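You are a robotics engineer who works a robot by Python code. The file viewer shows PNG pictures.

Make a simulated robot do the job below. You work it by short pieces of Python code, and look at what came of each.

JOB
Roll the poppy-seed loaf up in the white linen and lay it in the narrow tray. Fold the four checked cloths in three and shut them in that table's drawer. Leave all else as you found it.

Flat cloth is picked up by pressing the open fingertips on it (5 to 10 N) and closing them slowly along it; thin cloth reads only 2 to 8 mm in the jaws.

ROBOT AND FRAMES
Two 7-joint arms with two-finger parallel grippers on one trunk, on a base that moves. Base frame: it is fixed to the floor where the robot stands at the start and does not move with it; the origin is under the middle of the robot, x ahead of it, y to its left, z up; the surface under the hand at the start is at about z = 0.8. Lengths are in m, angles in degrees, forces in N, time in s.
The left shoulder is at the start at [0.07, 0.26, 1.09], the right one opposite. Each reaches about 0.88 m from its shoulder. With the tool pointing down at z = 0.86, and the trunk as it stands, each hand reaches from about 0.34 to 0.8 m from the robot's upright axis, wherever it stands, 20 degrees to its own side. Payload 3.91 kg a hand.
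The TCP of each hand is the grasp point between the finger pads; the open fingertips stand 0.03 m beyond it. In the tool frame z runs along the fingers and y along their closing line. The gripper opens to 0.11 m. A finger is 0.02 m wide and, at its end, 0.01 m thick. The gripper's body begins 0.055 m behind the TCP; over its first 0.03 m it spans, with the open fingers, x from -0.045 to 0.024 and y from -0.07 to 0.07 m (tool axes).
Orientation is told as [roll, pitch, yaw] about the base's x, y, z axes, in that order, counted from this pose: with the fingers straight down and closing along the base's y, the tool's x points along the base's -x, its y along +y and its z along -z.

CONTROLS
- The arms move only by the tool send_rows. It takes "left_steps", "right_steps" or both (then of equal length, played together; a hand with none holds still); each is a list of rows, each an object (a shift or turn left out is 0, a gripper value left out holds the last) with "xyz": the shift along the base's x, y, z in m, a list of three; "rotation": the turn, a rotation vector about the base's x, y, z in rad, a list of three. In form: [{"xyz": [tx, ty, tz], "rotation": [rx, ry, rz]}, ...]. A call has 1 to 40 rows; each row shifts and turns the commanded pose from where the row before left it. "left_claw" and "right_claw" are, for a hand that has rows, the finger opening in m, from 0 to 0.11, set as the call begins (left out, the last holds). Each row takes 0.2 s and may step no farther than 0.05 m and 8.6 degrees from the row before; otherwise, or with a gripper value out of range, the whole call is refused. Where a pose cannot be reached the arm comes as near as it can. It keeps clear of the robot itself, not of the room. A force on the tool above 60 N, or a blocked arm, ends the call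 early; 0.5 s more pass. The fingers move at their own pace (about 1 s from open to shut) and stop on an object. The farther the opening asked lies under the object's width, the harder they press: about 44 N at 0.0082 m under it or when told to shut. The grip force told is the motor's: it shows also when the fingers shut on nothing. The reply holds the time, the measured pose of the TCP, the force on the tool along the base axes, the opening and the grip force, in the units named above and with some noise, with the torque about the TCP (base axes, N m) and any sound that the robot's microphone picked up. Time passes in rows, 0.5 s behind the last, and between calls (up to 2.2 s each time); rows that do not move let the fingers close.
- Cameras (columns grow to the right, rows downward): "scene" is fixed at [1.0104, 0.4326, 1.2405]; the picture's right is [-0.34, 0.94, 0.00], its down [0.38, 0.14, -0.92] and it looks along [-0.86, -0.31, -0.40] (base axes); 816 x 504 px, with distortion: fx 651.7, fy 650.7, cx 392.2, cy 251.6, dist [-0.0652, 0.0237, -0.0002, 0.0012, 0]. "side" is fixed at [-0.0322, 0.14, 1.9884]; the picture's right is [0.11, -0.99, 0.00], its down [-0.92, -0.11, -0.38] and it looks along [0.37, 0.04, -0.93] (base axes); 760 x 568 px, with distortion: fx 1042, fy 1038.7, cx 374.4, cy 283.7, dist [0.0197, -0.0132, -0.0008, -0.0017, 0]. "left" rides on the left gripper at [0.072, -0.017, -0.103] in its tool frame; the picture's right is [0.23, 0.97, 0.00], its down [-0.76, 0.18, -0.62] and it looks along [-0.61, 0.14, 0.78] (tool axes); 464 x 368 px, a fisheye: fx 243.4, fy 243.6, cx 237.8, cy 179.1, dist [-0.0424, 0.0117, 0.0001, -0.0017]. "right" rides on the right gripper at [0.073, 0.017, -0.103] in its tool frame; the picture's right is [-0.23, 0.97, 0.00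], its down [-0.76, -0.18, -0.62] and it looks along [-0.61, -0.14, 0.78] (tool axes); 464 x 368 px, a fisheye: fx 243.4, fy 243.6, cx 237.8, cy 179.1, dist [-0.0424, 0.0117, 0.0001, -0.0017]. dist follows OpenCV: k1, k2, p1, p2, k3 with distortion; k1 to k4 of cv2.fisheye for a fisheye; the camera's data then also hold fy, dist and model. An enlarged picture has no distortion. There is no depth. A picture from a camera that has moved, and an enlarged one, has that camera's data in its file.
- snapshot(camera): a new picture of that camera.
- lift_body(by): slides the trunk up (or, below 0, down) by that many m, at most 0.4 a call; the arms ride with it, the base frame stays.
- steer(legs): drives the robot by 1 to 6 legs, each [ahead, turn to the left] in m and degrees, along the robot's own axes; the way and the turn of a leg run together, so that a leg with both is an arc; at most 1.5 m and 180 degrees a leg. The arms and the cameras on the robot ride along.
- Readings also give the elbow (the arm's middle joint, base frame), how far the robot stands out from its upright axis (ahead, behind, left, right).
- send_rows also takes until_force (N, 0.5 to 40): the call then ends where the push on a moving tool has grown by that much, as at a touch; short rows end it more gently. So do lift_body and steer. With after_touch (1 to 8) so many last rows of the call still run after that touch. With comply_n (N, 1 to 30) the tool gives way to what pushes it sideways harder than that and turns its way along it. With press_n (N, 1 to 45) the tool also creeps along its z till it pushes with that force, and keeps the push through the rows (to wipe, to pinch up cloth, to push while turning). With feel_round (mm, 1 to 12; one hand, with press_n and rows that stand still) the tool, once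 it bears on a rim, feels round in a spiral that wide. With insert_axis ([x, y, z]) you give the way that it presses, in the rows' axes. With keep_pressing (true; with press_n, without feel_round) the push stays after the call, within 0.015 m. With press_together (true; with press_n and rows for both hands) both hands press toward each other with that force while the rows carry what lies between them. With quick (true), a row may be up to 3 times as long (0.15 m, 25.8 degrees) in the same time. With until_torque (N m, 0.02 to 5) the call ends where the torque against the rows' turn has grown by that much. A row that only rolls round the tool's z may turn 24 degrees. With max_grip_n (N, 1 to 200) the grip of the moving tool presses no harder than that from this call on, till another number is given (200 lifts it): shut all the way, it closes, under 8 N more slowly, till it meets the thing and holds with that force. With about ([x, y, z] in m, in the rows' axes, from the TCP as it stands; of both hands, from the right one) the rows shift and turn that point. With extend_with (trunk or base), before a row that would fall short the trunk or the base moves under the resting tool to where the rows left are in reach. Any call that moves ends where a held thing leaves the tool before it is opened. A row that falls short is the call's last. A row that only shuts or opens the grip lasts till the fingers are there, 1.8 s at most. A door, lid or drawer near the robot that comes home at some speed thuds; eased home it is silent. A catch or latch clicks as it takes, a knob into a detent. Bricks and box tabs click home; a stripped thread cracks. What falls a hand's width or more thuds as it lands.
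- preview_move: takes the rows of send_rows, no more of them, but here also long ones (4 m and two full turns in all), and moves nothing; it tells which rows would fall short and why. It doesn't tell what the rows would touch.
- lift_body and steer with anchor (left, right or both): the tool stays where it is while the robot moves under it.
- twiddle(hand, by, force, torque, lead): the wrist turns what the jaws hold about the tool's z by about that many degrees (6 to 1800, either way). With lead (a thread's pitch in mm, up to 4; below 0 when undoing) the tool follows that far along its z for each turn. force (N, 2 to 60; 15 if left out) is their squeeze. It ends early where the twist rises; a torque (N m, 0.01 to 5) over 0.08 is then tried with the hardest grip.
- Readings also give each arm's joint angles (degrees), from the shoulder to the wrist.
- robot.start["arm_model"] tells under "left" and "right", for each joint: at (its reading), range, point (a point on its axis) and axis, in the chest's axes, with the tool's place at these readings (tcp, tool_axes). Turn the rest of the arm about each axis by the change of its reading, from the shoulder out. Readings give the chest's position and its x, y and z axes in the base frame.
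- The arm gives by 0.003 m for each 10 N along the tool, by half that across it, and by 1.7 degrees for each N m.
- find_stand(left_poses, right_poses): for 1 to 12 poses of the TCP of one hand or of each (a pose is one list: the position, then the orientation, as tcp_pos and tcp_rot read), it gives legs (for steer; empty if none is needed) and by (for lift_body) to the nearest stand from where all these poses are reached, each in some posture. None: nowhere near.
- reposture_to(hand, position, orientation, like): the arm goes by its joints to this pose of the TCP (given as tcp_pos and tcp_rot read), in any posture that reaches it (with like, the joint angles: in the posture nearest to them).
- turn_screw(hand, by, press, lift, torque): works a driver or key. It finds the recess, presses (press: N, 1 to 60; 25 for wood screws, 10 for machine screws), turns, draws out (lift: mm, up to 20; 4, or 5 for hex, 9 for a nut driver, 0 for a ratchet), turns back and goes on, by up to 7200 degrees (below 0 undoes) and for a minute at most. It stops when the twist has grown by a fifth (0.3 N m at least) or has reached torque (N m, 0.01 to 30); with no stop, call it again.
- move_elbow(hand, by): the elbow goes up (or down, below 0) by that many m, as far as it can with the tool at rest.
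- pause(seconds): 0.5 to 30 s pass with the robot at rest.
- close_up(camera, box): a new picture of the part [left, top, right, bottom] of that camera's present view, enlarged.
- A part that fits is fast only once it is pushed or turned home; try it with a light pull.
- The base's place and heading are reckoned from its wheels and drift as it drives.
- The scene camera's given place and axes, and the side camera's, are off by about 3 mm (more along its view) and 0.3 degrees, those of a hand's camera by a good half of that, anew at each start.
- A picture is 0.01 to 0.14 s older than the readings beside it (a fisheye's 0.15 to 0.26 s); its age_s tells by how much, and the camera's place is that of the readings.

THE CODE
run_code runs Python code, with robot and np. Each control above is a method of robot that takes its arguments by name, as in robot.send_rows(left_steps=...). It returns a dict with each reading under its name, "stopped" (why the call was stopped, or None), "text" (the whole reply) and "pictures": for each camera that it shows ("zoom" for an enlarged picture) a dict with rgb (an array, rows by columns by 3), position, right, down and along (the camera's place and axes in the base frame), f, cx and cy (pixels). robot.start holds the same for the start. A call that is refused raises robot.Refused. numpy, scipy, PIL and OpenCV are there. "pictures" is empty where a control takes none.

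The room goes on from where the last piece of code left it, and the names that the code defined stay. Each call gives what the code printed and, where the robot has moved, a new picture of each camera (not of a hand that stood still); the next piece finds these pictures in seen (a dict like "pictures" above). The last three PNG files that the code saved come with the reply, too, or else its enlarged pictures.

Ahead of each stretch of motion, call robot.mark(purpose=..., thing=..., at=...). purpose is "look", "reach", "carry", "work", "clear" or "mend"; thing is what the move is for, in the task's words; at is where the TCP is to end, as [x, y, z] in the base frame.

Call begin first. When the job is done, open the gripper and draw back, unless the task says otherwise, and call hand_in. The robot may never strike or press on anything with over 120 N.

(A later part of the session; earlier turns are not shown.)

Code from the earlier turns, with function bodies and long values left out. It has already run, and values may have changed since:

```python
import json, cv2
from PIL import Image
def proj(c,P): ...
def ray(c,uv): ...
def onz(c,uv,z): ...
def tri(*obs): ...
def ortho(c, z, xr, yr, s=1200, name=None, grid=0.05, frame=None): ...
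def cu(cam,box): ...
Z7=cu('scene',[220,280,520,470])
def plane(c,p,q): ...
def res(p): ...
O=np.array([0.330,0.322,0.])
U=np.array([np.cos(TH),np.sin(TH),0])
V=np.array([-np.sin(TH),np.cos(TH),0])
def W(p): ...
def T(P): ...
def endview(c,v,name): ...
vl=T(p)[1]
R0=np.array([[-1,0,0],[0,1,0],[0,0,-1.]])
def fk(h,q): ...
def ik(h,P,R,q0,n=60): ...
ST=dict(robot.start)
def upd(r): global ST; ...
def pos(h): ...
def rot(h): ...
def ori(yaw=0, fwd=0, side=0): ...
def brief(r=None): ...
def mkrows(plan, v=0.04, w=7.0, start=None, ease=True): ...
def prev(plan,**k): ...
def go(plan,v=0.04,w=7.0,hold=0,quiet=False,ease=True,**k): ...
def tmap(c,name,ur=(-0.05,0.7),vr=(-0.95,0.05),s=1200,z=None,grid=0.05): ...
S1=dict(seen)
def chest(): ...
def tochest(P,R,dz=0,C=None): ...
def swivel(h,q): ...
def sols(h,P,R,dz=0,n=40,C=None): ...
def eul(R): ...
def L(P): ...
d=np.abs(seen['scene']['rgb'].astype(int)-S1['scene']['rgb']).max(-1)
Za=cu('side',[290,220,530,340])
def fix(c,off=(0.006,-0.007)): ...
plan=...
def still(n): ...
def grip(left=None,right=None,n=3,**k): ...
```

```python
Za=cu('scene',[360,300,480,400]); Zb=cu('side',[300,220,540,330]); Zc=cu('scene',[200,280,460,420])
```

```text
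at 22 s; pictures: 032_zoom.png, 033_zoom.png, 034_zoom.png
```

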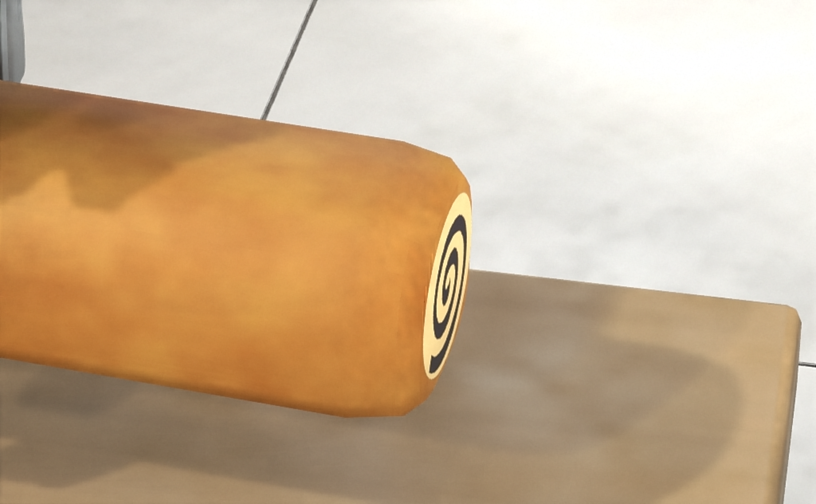

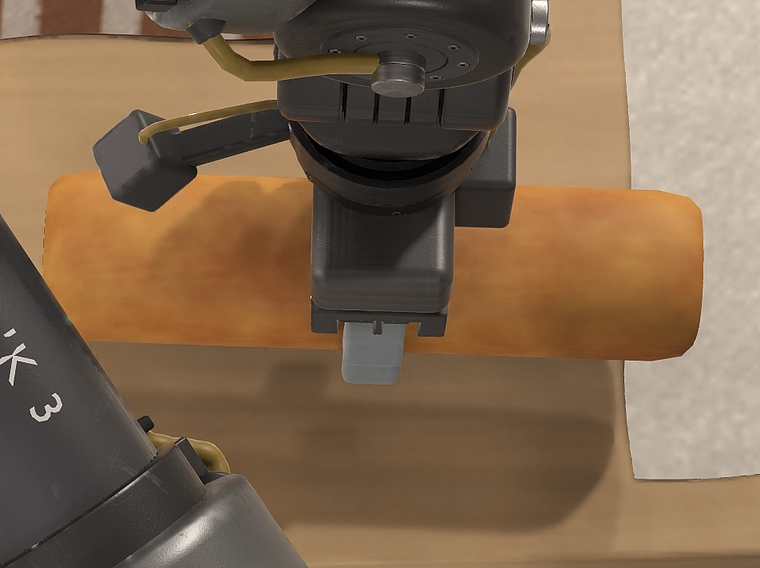

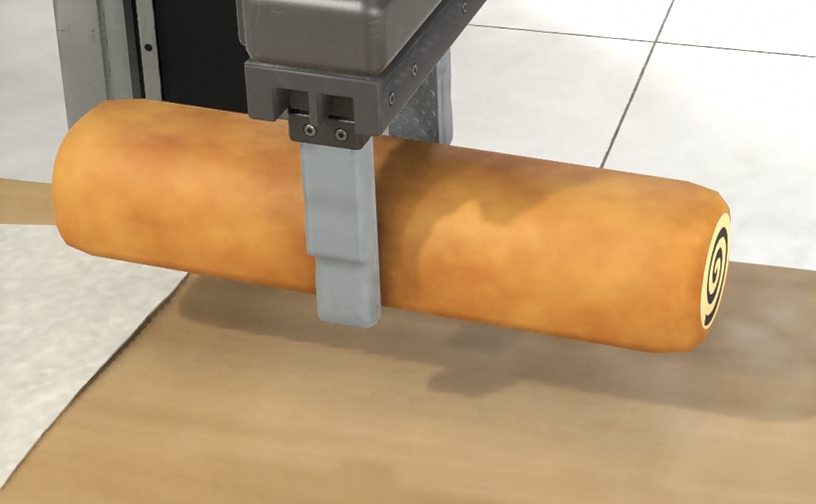

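```python
p,e=tri((Za,(447,286)),(Zb,(44,265))); print(T(p),e)
def endview(c,v,u0,z0,half=0.05,n=500):
    us=np.linspace(u0-half,u0+half,n); zs=np.linspace(z0+half,z0-half,n)
    UU,ZZ=np.meshgrid(us,zs); P=W(np.stack([UU,np.full_like(UU,v),ZZ],-1))
    uv=proj(c,P).astype(np.float32); return cv2.remap(c['rgb'],uv[...,0],uv[...,1],cv2.INTER_CUBIC)
t=T(p)
Image.fromarray(np.hstack([endview(Za,t[1],t[0],t[2]),endview(Z7,vl,0.094,0.8286)])).save('ends.png')
pl=[plane(Zb,(180,176),(660,189)),plane(Zb,(100,343),(650,360)),plane(Zc,(140,99),(690,181)),plane(Zc,(100,257),(650,351))]
for o,n in pl:
    print([round(float((W([0.0997+dv*0.07,-0.2+dv,t[2]])-o)@n),4) for dv in(-0.08,0.08)], T(O+n).round(2))
```

```text
[ 0.0966 -0.0714  0.8549] [0.0011, 0.0011]
[0.026, 0.024] [-0.91  0.05 -0.41]
[-0.0378, -0.0394] [-0.93  0.06 -0.37]
[0.0365, 0.0357] [ 0.51 -0.04 -0.86]
[-0.0227, -0.0233] [ 0.59 -0.05 -0.81]
at 22 s; pictures: ends.png
```

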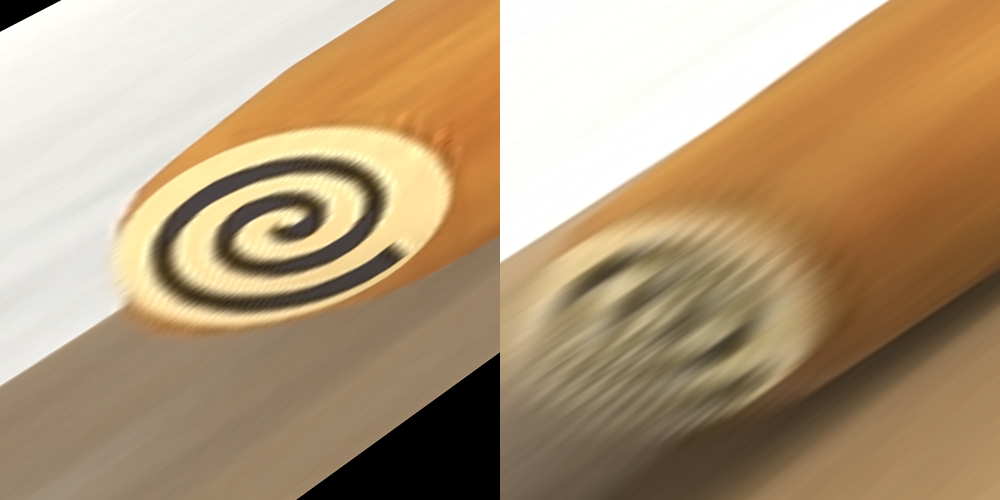

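```python
plan={'left':[(W([0.15,-0.33,0.885]),ori(-92)),(W([0.218,-0.468,0.872]),ori(-90)),(W([0.218,-0.472,0.855]),ori(-90))]}
prev(plan,v=0.03)
go(plan,v=0.03)
r=go({'left':[(W([0.218,-0.472,0.836]),ori(-90))]},v=0.004,until_force=3.0,ease=False)
```

```text
12 rows: every row is in reach
t=24.9 stopped=None
 left: T[ 0.2188 -0.4728  0.8547] rot[-0.1, 0.1, -82.3] F[0.0, -0.4, -4.0] open 0.0602 grip 5.8 q[110.3, -6.6, -115.9, 88.0, -62.4, 21.3, 94.1] elb[ 0.14  -0.261  1.207]
 right: T[ 0.0699 -0.6803  0.9701] rot[0.1, 0.3, -82.0] F[0.3, 0.0, -0.1] open 0.0502 grip 0.0 q[142.9, 32.2, -125.5, 143.2, -53.4, 23.3, -74.5] elb[ 0.008 -0.892  1.345]
 base T[-0.2812 -0.4563] hd 0.8 chest z 1.0899
  >> left joints allow a turn about the tool's z of: [280.0, -80.0]
t=26.8 stopped=stopped in row 5 (left hand): the force on the tool changed by as much as was asked; the commanded pose now lies on the row's line, as far along as the tool got
 left: T[ 0.2179 -0.4719  0.837 ] rot[-0.1, 0.1, -81.7] F[0.2, -0.1, -2.4] open 0.0604 grip 5.7 q[108.3, -6.7, -116.6, 88.0, -61.9, 19.3, 94.6] elb[ 0.144 -0.261  1.194]
 right: T[ 0.07   -0.6805  0.9699] rot[0.1, 0.3, -82.0] F[0.3, -0.1, -0.1] open 0.0502 grip 0.0 q[142.8, 32.2, -125.5, 143.2, -53.4, 23.3, -74.5] elb[ 0.008 -0.892  1.345]
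 base T[-0.2812 -0.4563] hd 0.8 chest z 1.0899
  >> left joints allow a turn about the tool's z of: [280.0, -80.0] | stopped in row 5 (left hand): the force on the tool changed by as much as was asked; the commanded pose now lies on the row's line, as far along as the tool got
at 27 s; pictures: scene, left, side
```

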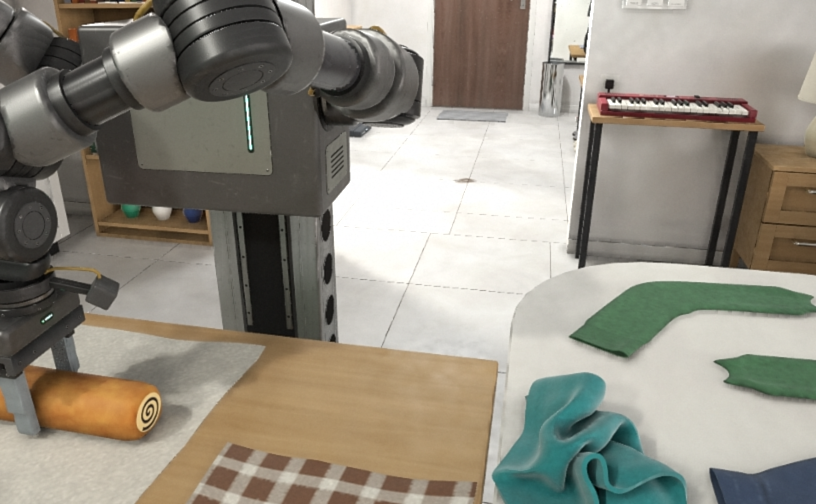

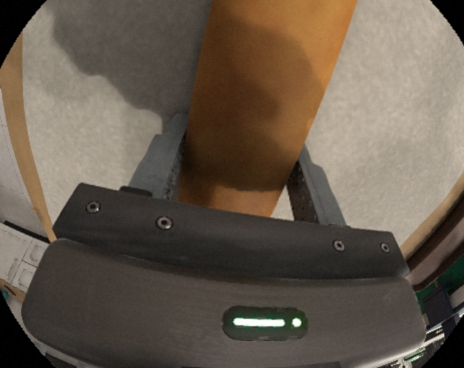

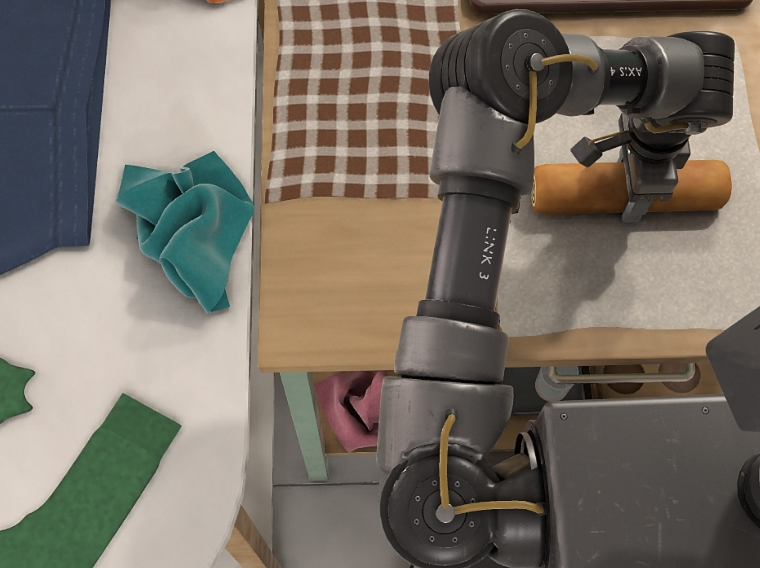

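```python
robot.mark(purpose='clear',thing='poppy-seed loaf',at=L(W([0.218,-0.472,0.91])))
upd(robot.send_rows(left_steps=still(3)+[{'xyz':[0,0,0.012]},{'xyz':[0,0,0.025]},{'xyz':[0,0,0.025]},{'xyz':[0,0,0.012]}],left_claw=0.10)); brief()
plan={'left':[(W([0.13,-0.40,0.915]),ori(-90)),(W([0.07,-0.36,0.875]),ori(-90))],'right':[(W([0.07,-0.63,0.93]),ori(-90)),(W([0.07,-0.585,0.875]),ori(-90))]}
prev(plan)
robot.mark(purpose='reach',thing='white linen',at=L(W([0.07,-0.36,0.83])))
r=go(plan,v=0.03,left_claw=0.055,right_claw=0.055,max_grip_n=200)
```

```text
t=29.4 stopped=None
 left: T[ 0.2177 -0.4717  0.9112] rot[-0.1, 0.1, -81.7] F[0.4, -0.4, -0.3] open 0.1004 grip 0.0 q[115.5, -5.3, -111.9, 88.2, -66.5, 26.3, 93.5] elb[ 0.128 -0.254  1.241]
 right: T[ 0.0698 -0.6804  0.97  ] rot[0.1, 0.3, -82.0] F[0.3, 0.0, -0.1] open 0.0502 grip 0.1 q[142.8, 32.2, -125.5, 143.2, -53.4, 23.3, -74.5] elb[ 0.008 -0.892  1.345]
 base T[-0.2812 -0.4563] hd 0.8 chest z 1.0899
6 rows: every row is in reach
t=31.5 stopped=None
 left: T[ 0.0696 -0.36    0.875 ] rot[0.3, -0.3, -81.7] F[0.0, -0.8, 0.1] open 0.055 grip 0.1 q[114.1, 10.3, -107.2, 134.8, -64.5, 7.8, 122.3] elb[ 0.132 -0.151  1.236]
 right: T[ 0.0698 -0.5847  0.8751] rot[0.0, 0.0, -82.0] F[0.3, -0.1, 0.1] open 0.0552 grip 0.0 q[125.2, 11.7, -123.9, 138.9, -48.4, 5.8, -60.4] elb[ 0.109 -0.762  1.293]
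 base T[-0.2812 -0.4563] hd 0.8 chest z 1.0902
  >> left joints allow a turn about the tool's z of: [290.0, -50.0] | right joints allow a turn about the tool's z of: [230.0, -110.0]
at 32 s; pictures: scene, right, left, side
```

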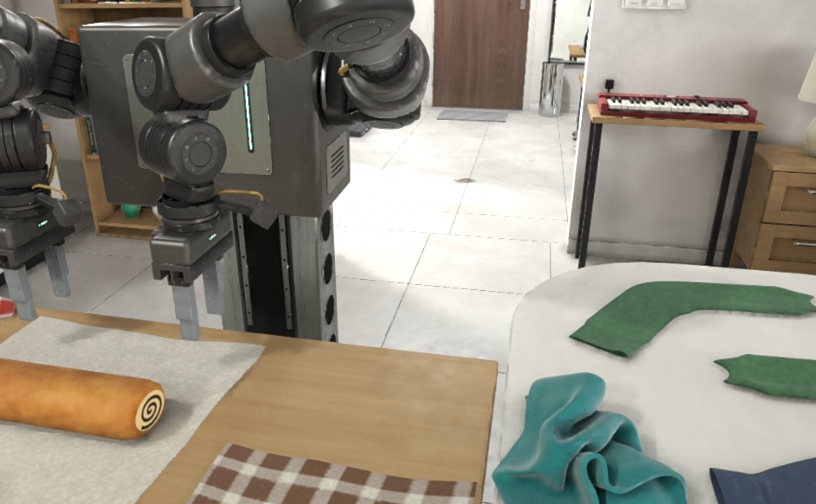

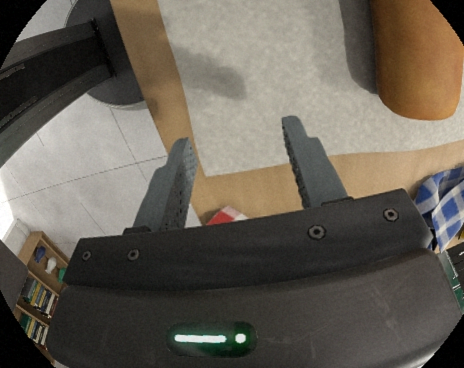

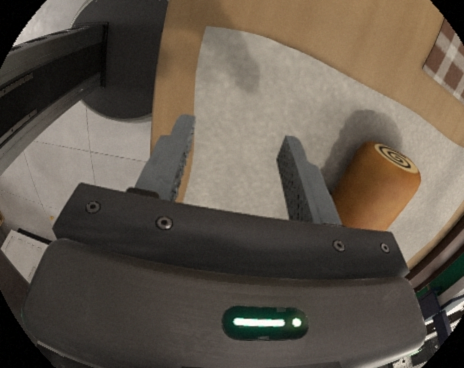

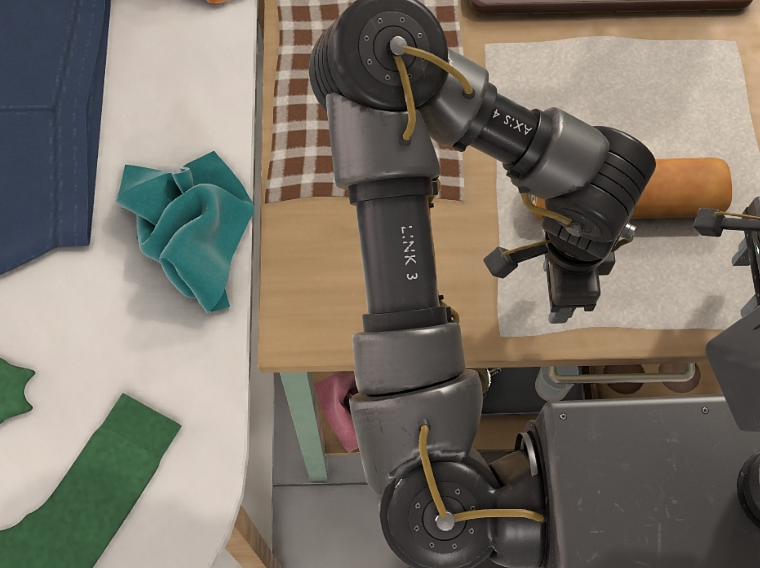

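```python
a=tmap(seen['left'],None,(-0.02,0.3),(-0.5,-0.27),2500,grid=0.02); b=tmap(seen['right'],None,(-0.02,0.3),(-0.7,-0.47),2500,grid=0.02)
Image.fromarray(np.hstack([np.array(a),np.array(b)])).save('o1.png')
Za=cu('side',[520,130,760,260]); tmap(fix(Za),'o2.png',(0.13,0.3),(-0.65,-0.3),2500,z=0.832,grid=0.02)
print(tri((seen['left'],(206,26)),(seen['scene'],(266,347))),T(onz(seen['left'],(206,26),0.802)))
```

```text
(array([0.4019, 0.0345, 0.7975]), [0.0044, 0.0044]) [ 0.033  -0.2985  0.802 ]
at 32 s; pictures: o1.png, o2.png
```

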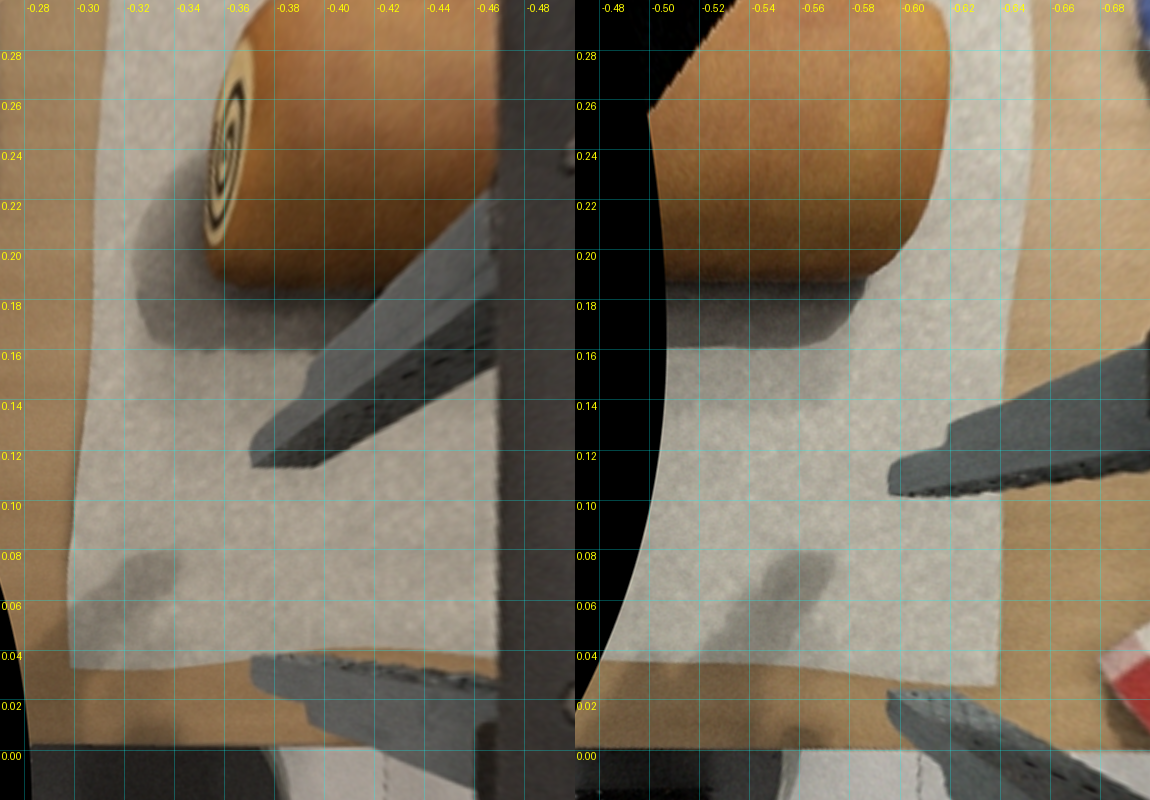

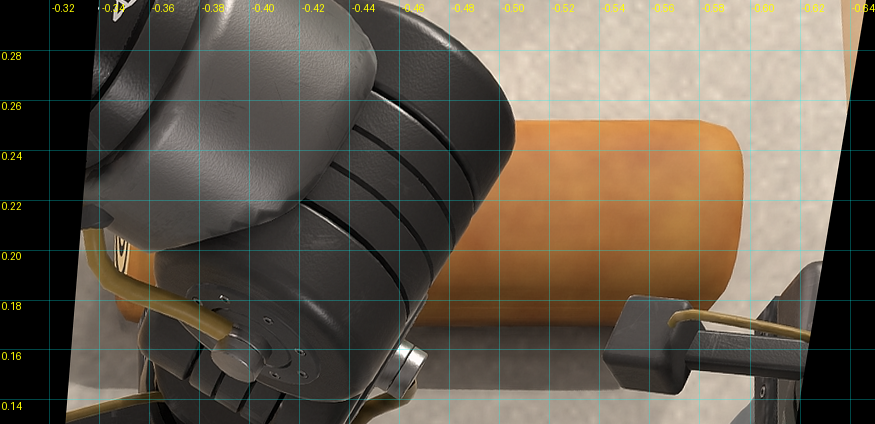

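```python
plan={'left':[(W([0.074,-0.36,0.837]),ori(-90))],'right':[(W([0.070,-0.585,0.837]),ori(-90))]}
go(plan,v=0.012)
r=upd(robot.send_rows(left_steps=still(5),right_steps=still(5),press_n=7)); brief()
robot.mark(purpose='work',thing='white linen',at=L(W([0.074,-0.36,0.83])))
r=grip(0.0,0.0,n=8,press_n=7,max_grip_n=7.5)
```

```text
t=32.9 stopped=None
 left: T[ 0.0744 -0.3603  0.8369] rot[0.1, 0.3, -81.7] F[0.1, -0.2, 0.1] open 0.055 grip 0.2 q[108.7, 8.8, -110.4, 132.4, -65.1, 2.5, 120.3] elb[ 0.146 -0.16   1.202]
 right: T[ 0.0705 -0.5851  0.8366] rot[0.0, 0.1, -82.0] F[0.2, 0.1, 0.2] open 0.0552 grip 0.1 q[118.8, 10.3, -126.2, 137.8, -49.3, -0.8, -61.3] elb[ 0.13  -0.753  1.256]
 base T[-0.2812 -0.4563] hd 0.8 chest z 1.0905
  >> left joints allow a turn about the tool's z of: [290.0, -50.0] | right joints allow a turn about the tool's z of: [230.0, -110.0]
t=34.1 stopped=None
 left: T[ 0.0737 -0.3607  0.8311] rot[0.0, 0.2, -81.7] F[1.7, 0.8, 8.3] open 0.0548 grip 0.1 q[107.7, 8.6, -110.9, 132.0, -65.2, 1.6, 119.9] elb[ 0.148 -0.161  1.196]
 right: T[ 0.0705 -0.585   0.8315] rot[0.0, 0.0, -82.0] F[0.8, -1.3, 11.3] open 0.0552 grip 0.0 q[117.8, 10.1, -126.5, 137.4, -49.4, -1.6, -61.6] elb[ 0.133 -0.752  1.25 ]
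 base T[-0.2811 -0.4563] hd 0.8 chest z 1.0909
t=39.4 stopped=None
 left: T[ 0.0736 -0.3606  0.8312] rot[-0.1, 0.1, -81.9] F[1.4, -1.6, 5.5] open 0.0072 grip 4.7 q[107.6, 8.8, -110.7, 132.0, -65.3, 1.7, 119.6] elb[ 0.148 -0.16   1.195]
 right: T[ 0.0704 -0.5841  0.8317] rot[0.2, 0.2, -82.0] F[1.4, 2.1, 7.3] open 0.0022 grip 10.3 q[117.7, 10.2, -126.2, 137.5, -49.7, -1.8, -61.4] elb[ 0.133 -0.753  1.25 ]
 base T[-0.2812 -0.4563] hd 0.8 chest z 1.0906
at 39 s; pictures: scene, right, left, side
```

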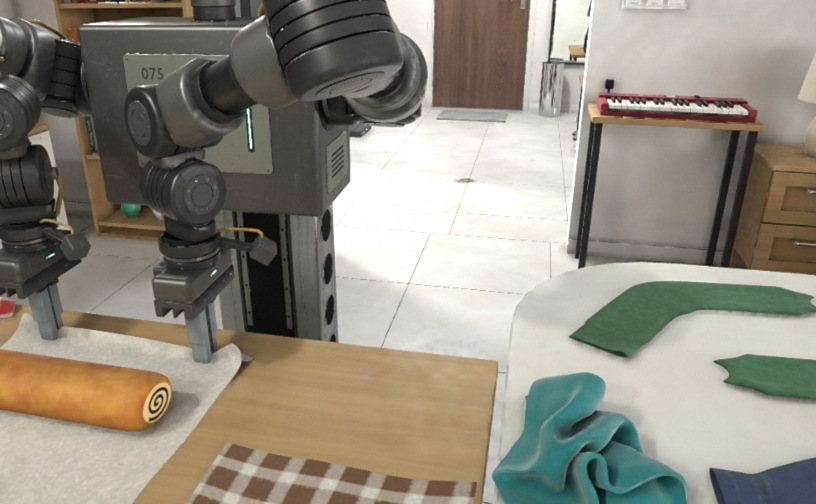

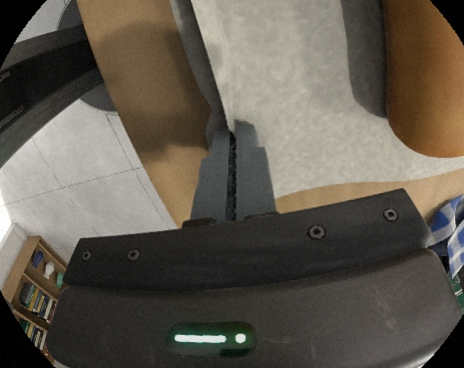

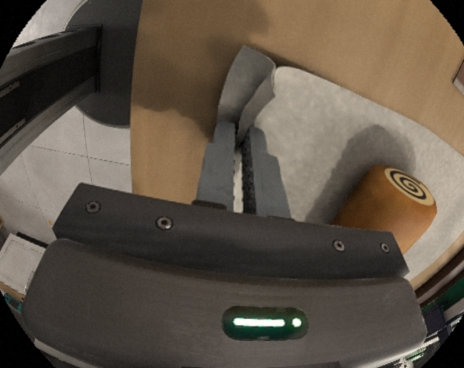

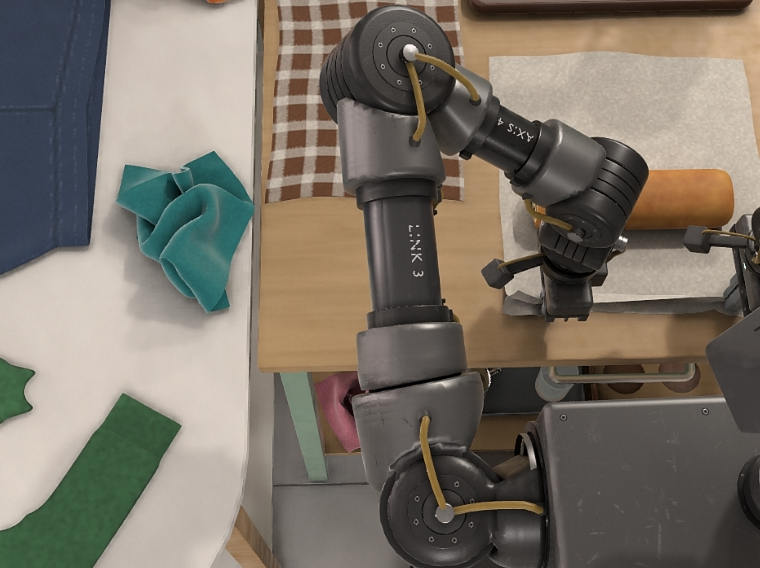

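```python
Za=cu('scene',[0,290,280,460]); Zb=cu('left',[170,20,330,180]); Zc=cu('side',[470,30,760,340])
Za_=Image.fromarray(Za['rgb']); Za_.save('a.png'); Image.fromarray(Zb['rgb']).save('b.png')
tmap(fix(Zc),'o2.png',(0.0,0.5),(-0.67,-0.27),1800,z=0.802,grid=0.02)
print('loaf end',T(tri((fix(Za),(proj(Za,onz(seen['scene'],(157,402),0.83)))),(seen['left'],(408,185)))[0]))
```

```text
loaf end [ 0.201  -0.3516  0.8234]
at 39 s; pictures: a.png, b.png, o2.png
```

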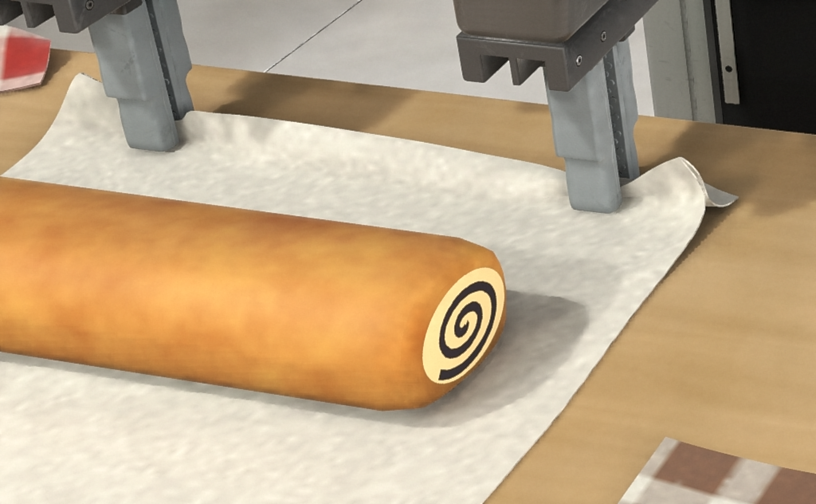

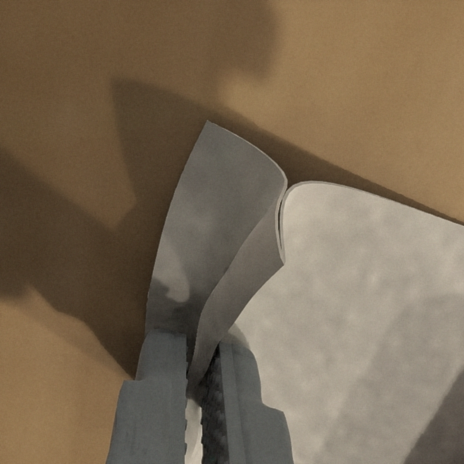

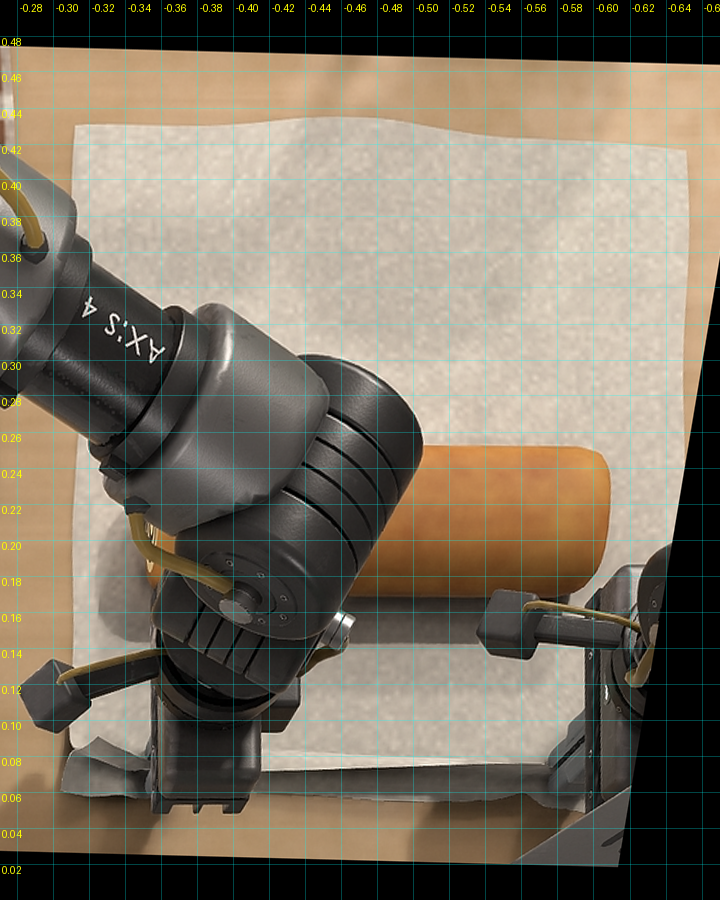

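```python
ZT=0.8005
def tp(u,v,z,yaw=-90,fwd=0,side=0):
    R=ori(yaw,fwd,side); zt=(R.as_matrix()@R0)[:,2]
    return (W([u,v,z])-0.03*zt,R)
def tip(h):
    return T(pos(h)+0.03*(rot(h).as_matrix()@R0)[:,2])
pts=[(0.080,0.825,0),(0.100,0.862,0),(0.130,0.888,-5),(0.165,0.897,-18),(0.197,0.887,-32),(0.217,0.869,-42)]
plan={'left':[tp(u+0.001,-0.359,z,-90,f) for u,z,f in pts],'right':[tp(u-0.002,-0.586,z,-90,f) for u,z,f in pts]}
prev(plan,v=0.018,w=5)
```

```text
15 rows: left hand would fall short: row 14, 15 (row 14: joint 3 at its end (1 is at the shoulder); short by 0.006 m and 2.0 degrees; the last pose is in reach with the trunk moved by -0.25 m; with extend_with the robot looks for a place from which the rows are in reach)
right hand would fall short: row 15 (row 15: joint 3 at its end (1 is at the shoulder); short by 0.008 m and 2.0 degrees; another posture of the arm reaches the last pose; with extend_with the robot looks for a place from which the rows are in reach)
at 39 s; pictures: scene, side
```

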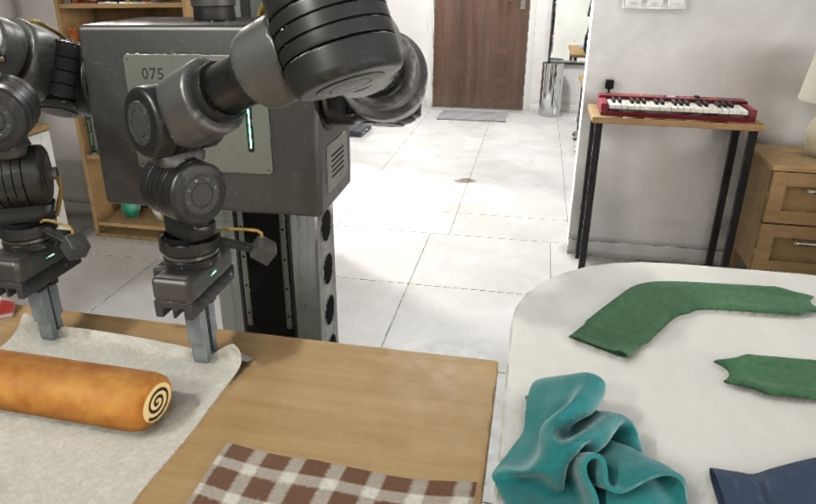

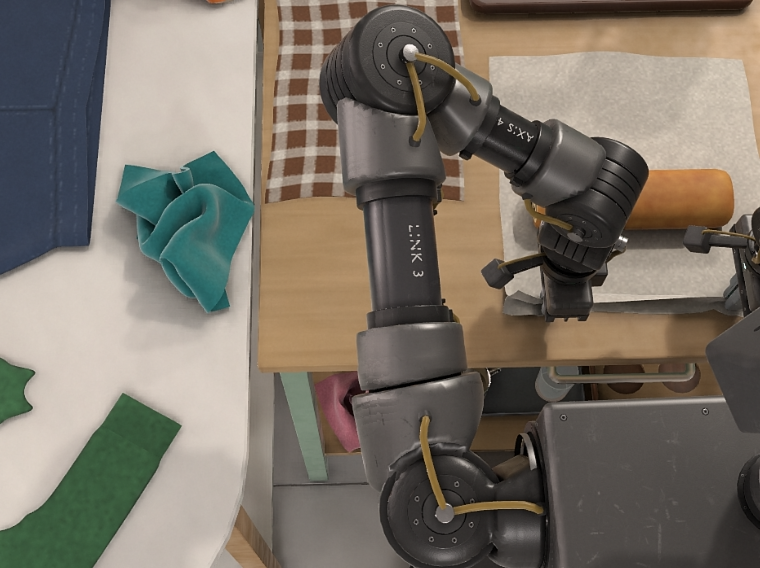

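```python
pts=[(0.080,0.825,0),(0.100,0.862,0),(0.130,0.888,-4),(0.165,0.897,-13),(0.197,0.887,-23),(0.217,0.869,-30)]
plan={'left':[tp(u+0.001,-0.359,z,-90,f) for u,z,f in pts],'right':[tp(u-0.002,-0.586,z,-90,f) for u,z,f in pts]}
rows=mkrows(plan,v=0.018,w=5); t=robot.preview_move(**rows)['text']; print(t)
if 'short' not in t:
    robot.mark(purpose='work',thing='white linen',at=L(plan['left'][-1][0]))
    grip(0.0,0.0,n=2,max_grip_n=25)
    r=go(plan,v=0.018,w=5)
```

```text
every row is in reach
t=40.2 stopped=None
 left: T[ 0.0735 -0.3606  0.8312] rot[0.0, -0.2, -81.8] F[1.0, -2.1, 6.7] open 0.0022 grip 16.5 q[107.6, 9.0, -110.6, 132.2, -65.2, 1.4, 119.7] elb[ 0.148 -0.158  1.194]
 right: T[ 0.0704 -0.5841  0.8318] rot[0.4, 0.4, -82.0] F[1.0, 2.4, 7.8] open 0.002 grip 25.9 q[117.7, 10.3, -126.1, 137.7, -49.7, -2.2, -61.3] elb[ 0.133 -0.753  1.25 ]
 base T[-0.2812 -0.4563] hd 0.8 chest z 1.0905
t=43.5 stopped=None
 left: T[ 0.2329 -0.3597  0.8928] rot[-30.1, 0.1, -81.9] F[0.9, -4.1, 0.1] open 0.0022 grip 26.6 q[112.2, -4.3, -134.5, 68.8, -69.6, 64.8, 62.3] elb[ 0.141 -0.24   1.212]
 right: T[ 0.2296 -0.5856  0.8924] rot[-30.1, 0.0, -81.7] F[-1.0, 4.0, 0.4] open 0.002 grip 25.8 q[114.7, 2.7, -136.5, 77.4, -63.9, 62.1, -113.8] elb[ 0.144 -0.706  1.228]
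 base T[-0.2812 -0.4563] hd 0.8 chest z 1.0897
  >> left joints allow a turn about the tool's z of: [250.0, -120.0] | right joints allow a turn about the tool's z of: [290.0, -70.0]
at 44 s; pictures: scene, right, left, side
```

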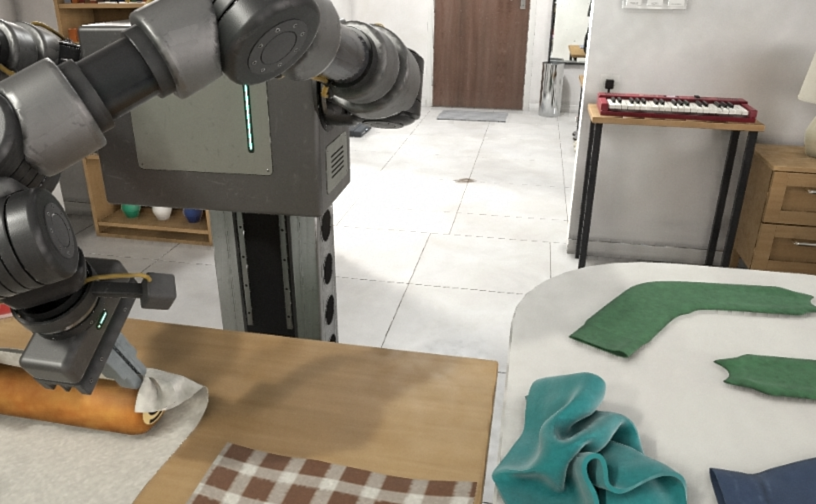

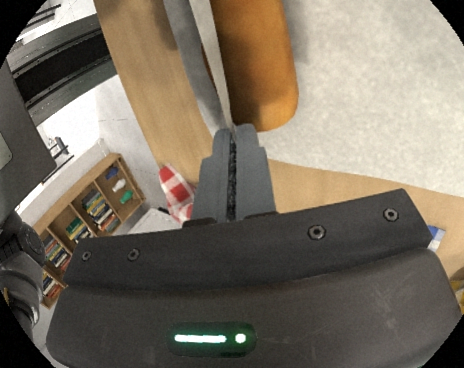

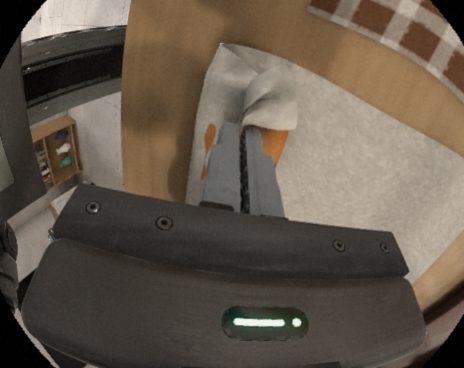

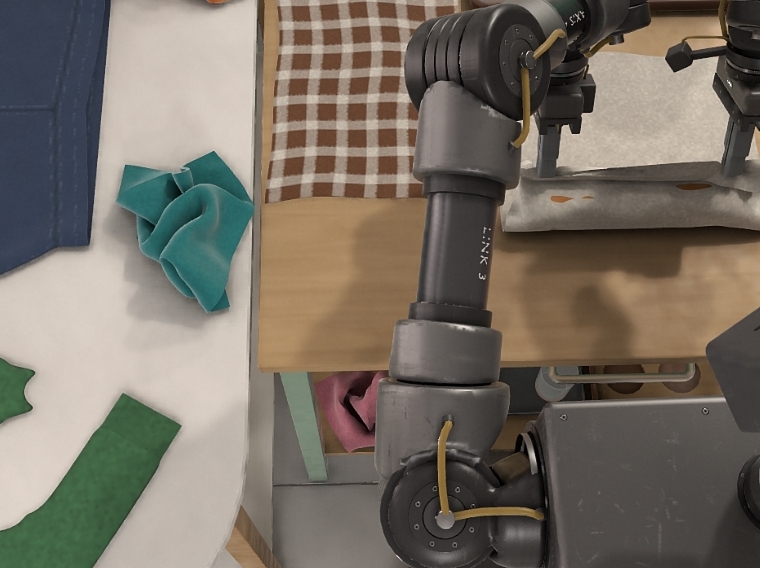

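```python
Za=cu('scene',[0,320,240,470]); Zb=cu('left',[170,20,330,180]); Zc=cu('side',[480,100,760,280])
```

```text
at 44 s; pictures: 057_zoom.png, 058_zoom.png, 059_zoom.png
```

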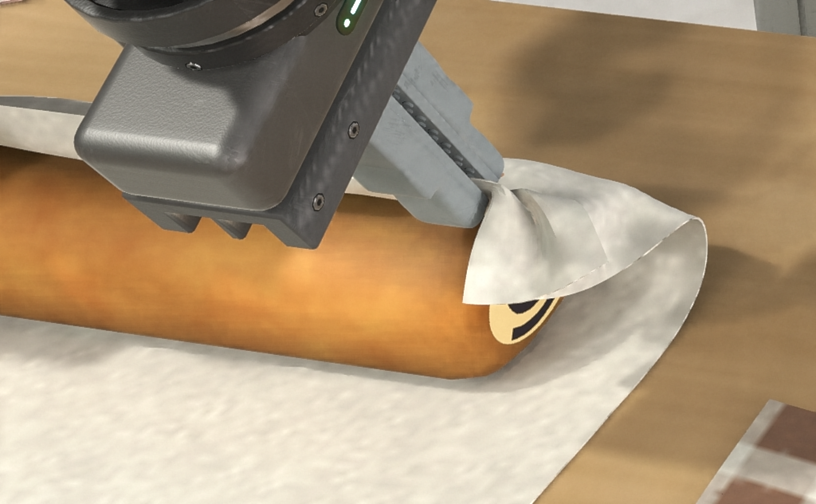

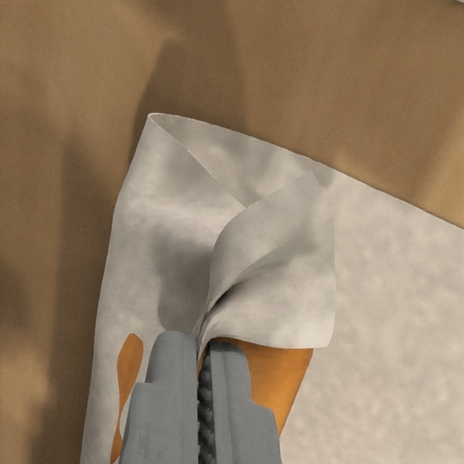

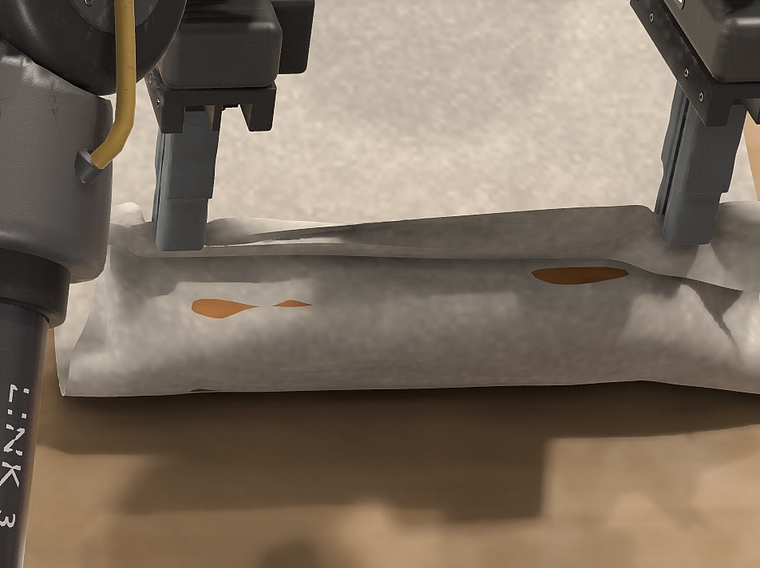

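```python
robot.mark(purpose='clear',thing='white linen',at=L(W([0.27,-0.34,0.95])))
def then(pre,plan,v=0.03,w=7,**k):
    rows=mkrows(plan,v,w)
    for h in rows: rows[h]=still(pre)+rows[h]
    r=upd(robot.send_rows(**rows,**k)); brief()
    if r['stopped']: print(r['stopped'])
    return r
plan={'left':[tp(0.240,-0.359,0.885,-90,-28),tp(0.25,-0.33,0.93,-95,-10)],'right':[tp(0.238,-0.586,0.885,-90,-28),tp(0.25,-0.60,0.93,-105,-10)]}
r=then(3,plan,v=0.02,left_claw=0.04,right_claw=0.04)
Za=cu('scene',[0,320,240,470]); Zc=cu('side',[480,100,760,280])
```

```text
t=46.3 stopped=None
 left: T[ 0.2564 -0.3292  0.9594] rot[-9.9, -0.6, -86.9] F[0.2, -0.1, 0.0] open 0.0401 grip 0.0 q[122.4, 7.4, -123.9, 84.8, -67.6, 43.9, 67.5] elb[ 0.113 -0.167  1.278]
 right: T[ 0.256  -0.6011  0.9589] rot[-10.0, -3.0, -96.5] F[-0.5, 0.3, -0.1] open 0.04 grip 0.0 q[123.6, 11.3, -126.1, 88.0, -66.6, 43.7, -92.7] elb[ 0.114 -0.761  1.282]
 base T[-0.2812 -0.4563] hd 0.8 chest z 1.0896
at 46 s; pictures: scene, right, left, side, 061_zoom.png, 062_zoom.png
```

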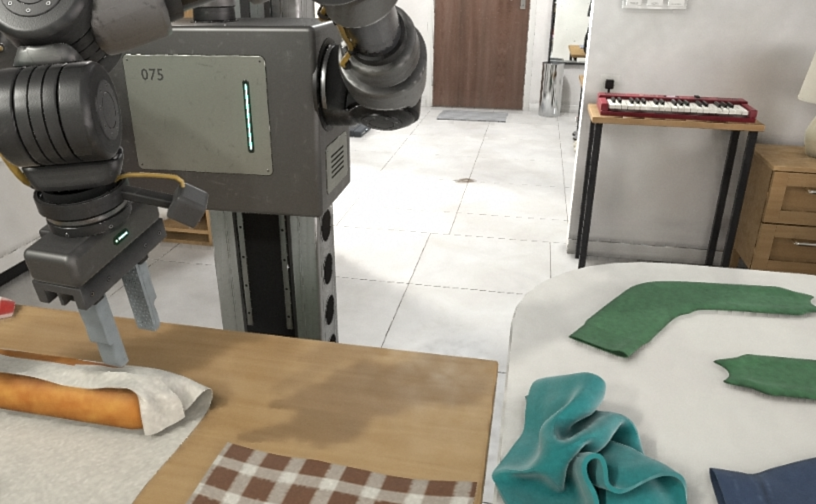

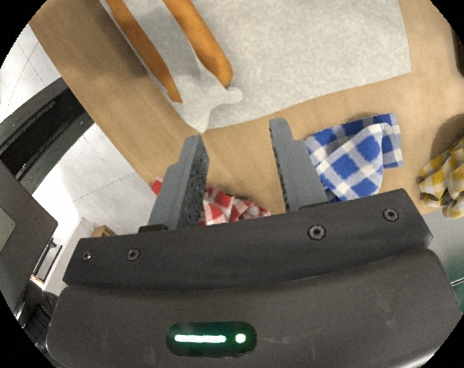

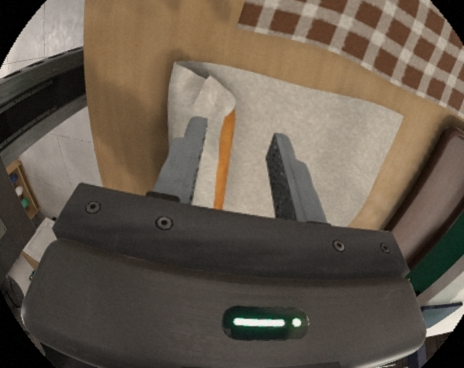

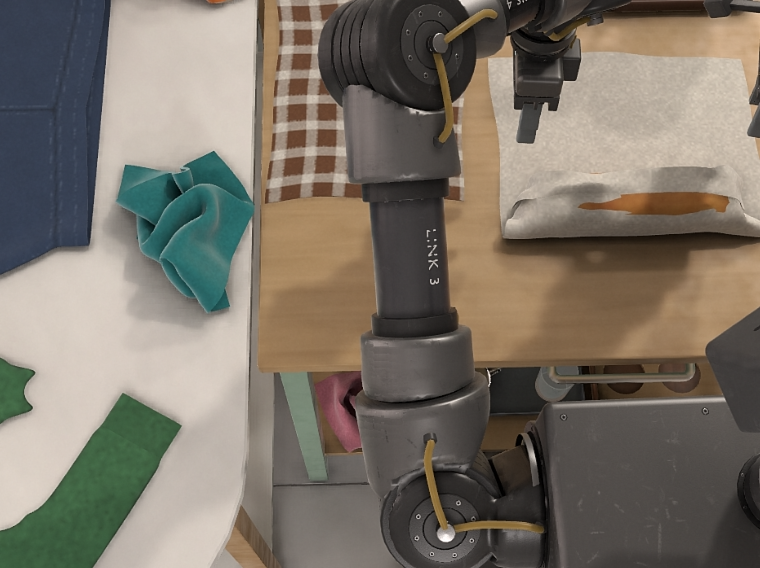

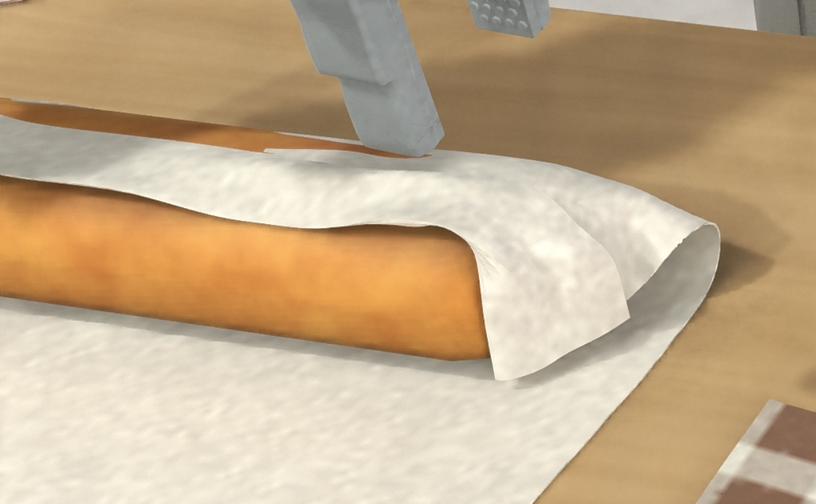

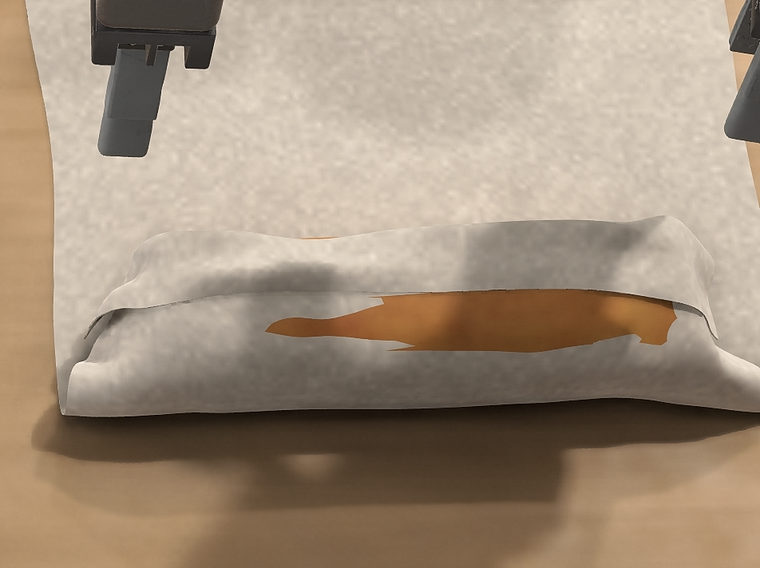

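```python
A_,B_=0.0385,0.0285
def fit_u(c,uv,sign,a=A_,b=B_,zc=None):
    # centre u of a lying ellipse (axis along v) tangent to this ray; sign=+1 if the centre is ahead of the ray
    zc=ZT+b if zc is None else zc
    o,d=ray(c,uv); o=T(o); d=np.array([d@U,d@V,d[2]]); n=np.array([-d[2],d[0]]); n/=np.linalg.norm(n)
    if n[0]<0:n=-n
    hh=np.hypot(a*n[0],b*n[1]); u=o[0]+(sign*hh-n[1]*(zc-o[2]))/n[0]
    return round(u,4), round(float((o+d*(zc-o[2])/d[2])[1]),3)
for uv in[(200,411),(400,408),(620,398)]: print('rear',fit_u(fix(Zc),uv,1))
for uv in[(10,298),(440,360)]: print('front',fit_u(fix(Za),uv,-1,a=0.0375,b=0.0275,zc=ZT+0.029))
print('right cam',[fit_u(seen['right'],uv,1) for uv in[(110,10),(170,102)]],[fit_u(seen['right'],uv,-1) for uv in[(190,0),(228,62)]])
def rollpath(u0,a,b,pitch,phi0=-55,thmax=130,indent=0.004,rc=0.003,hw=0.01):
    # angles: from vertical, positive toward +u
    ps=np.radians(np.arange(-400,400,0.25)); hh=np.hypot(a*np.sin(ps),b*np.cos(ps))
    X=a*a*np.sin(ps)/hh; Z=b*b*np.cos(ps)/hh; S=np.r_[0,np.cumsum(np.hypot(np.diff(X),np.diff(Z)))]
    f=lambda Y,x:np.interp(x,ps,Y)
    rotm=lambda th,p:np.array([p[0]*np.cos(th)+p[1]*np.sin(th),-p[0]*np.sin(th)+p[1]*np.cos(th)])
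    pf=-np.radians(pitch); out=[]; flat=2*(hw-rc); psi0=np.radians(phi0)
    nb=np.array([np.sin(pf),np.cos(pf)]); ex=np.array([np.cos(pf),-np.sin(pf)])
    seq=[(p,hw-rc,rc*(p-psi0)) for p in np.linspace(psi0,pf,12)]
    s1=seq[-1][2]; seq+=[(pf,hw-rc-x,s1+x) for x in np.linspace(0,flat,8)[1:]]
    seq+=[(p,-(hw-rc),s1+flat+rc*(p-pf)) for p in np.linspace(pf,np.radians(80),30)[1:]]
    for phi,xo,sf in seq:
        psi=np.interp(f(S,psi0)-sf,S,ps); th=phi-psi
        if np.degrees(th)>thmax: break
        pb=np.pi-th; cont=np.array([u0+f(S,np.pi)-f(S,pb),ZT]); cen=cont-rotm(th,[f(X,pb),f(Z,pb)])
        n=np.array([np.sin(phi),np.cos(phi)]); pc=cen+rotm(th,[f(X,psi),f(Z,psi)])
        ch=(cont-pc)/np.linalg.norm(cont-pc)
        tipc=pc+n*rc-xo*ex-rc*nb+indent*ch
        out.append((np.degrees(th),np.degrees(phi),tipc[0],tipc[1],cen[0],cen[1]))
    return np.array(out)
print(rollpath(0.197,A_,B_,15)[::3].round(4))
```

```text
rear (np.float64(0.1894), -0.369)
rear (np.float64(0.1885), -0.46)
rear (np.float64(0.1909), -0.559)
front (np.float64(0.2079), -0.499)
front (np.float64(0.2066), -0.351)
right cam [(np.float64(0.204), -0.449), (np.float64(0.2002), -0.579)] [(np.float64(0.1987), -0.497), (np.float64(0.1979), -0.57)]
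[[  0.     -55.       0.1569   0.836    0.197    0.829 ]
 [ 12.1373 -44.0909   0.1663   0.8434   0.2031   0.8295]
 [ 24.294  -33.1818   0.1771   0.8507   0.2094   0.8309]
 [ 36.4701 -22.2727   0.1894   0.8576   0.216    0.8329]
 [ 49.2327 -15.       0.2037   0.8638   0.2235   0.8351]
 [ 64.3997 -15.       0.222    0.8698   0.233    0.8373]
 [ 80.5998 -15.       0.2426   0.8742   0.2436   0.8388]
 [ 91.8134  -5.1724   0.2571   0.8753   0.2511   0.839 ]
 [103.0215   4.6552   0.2715   0.8745   0.2586   0.8386]
 [114.2232  14.4828   0.2856   0.8718   0.266    0.8375]
 [125.4172  24.3103   0.2991   0.8673   0.2731   0.836 ]]
at 46 s; pictures: none, as the robot has not moved
```

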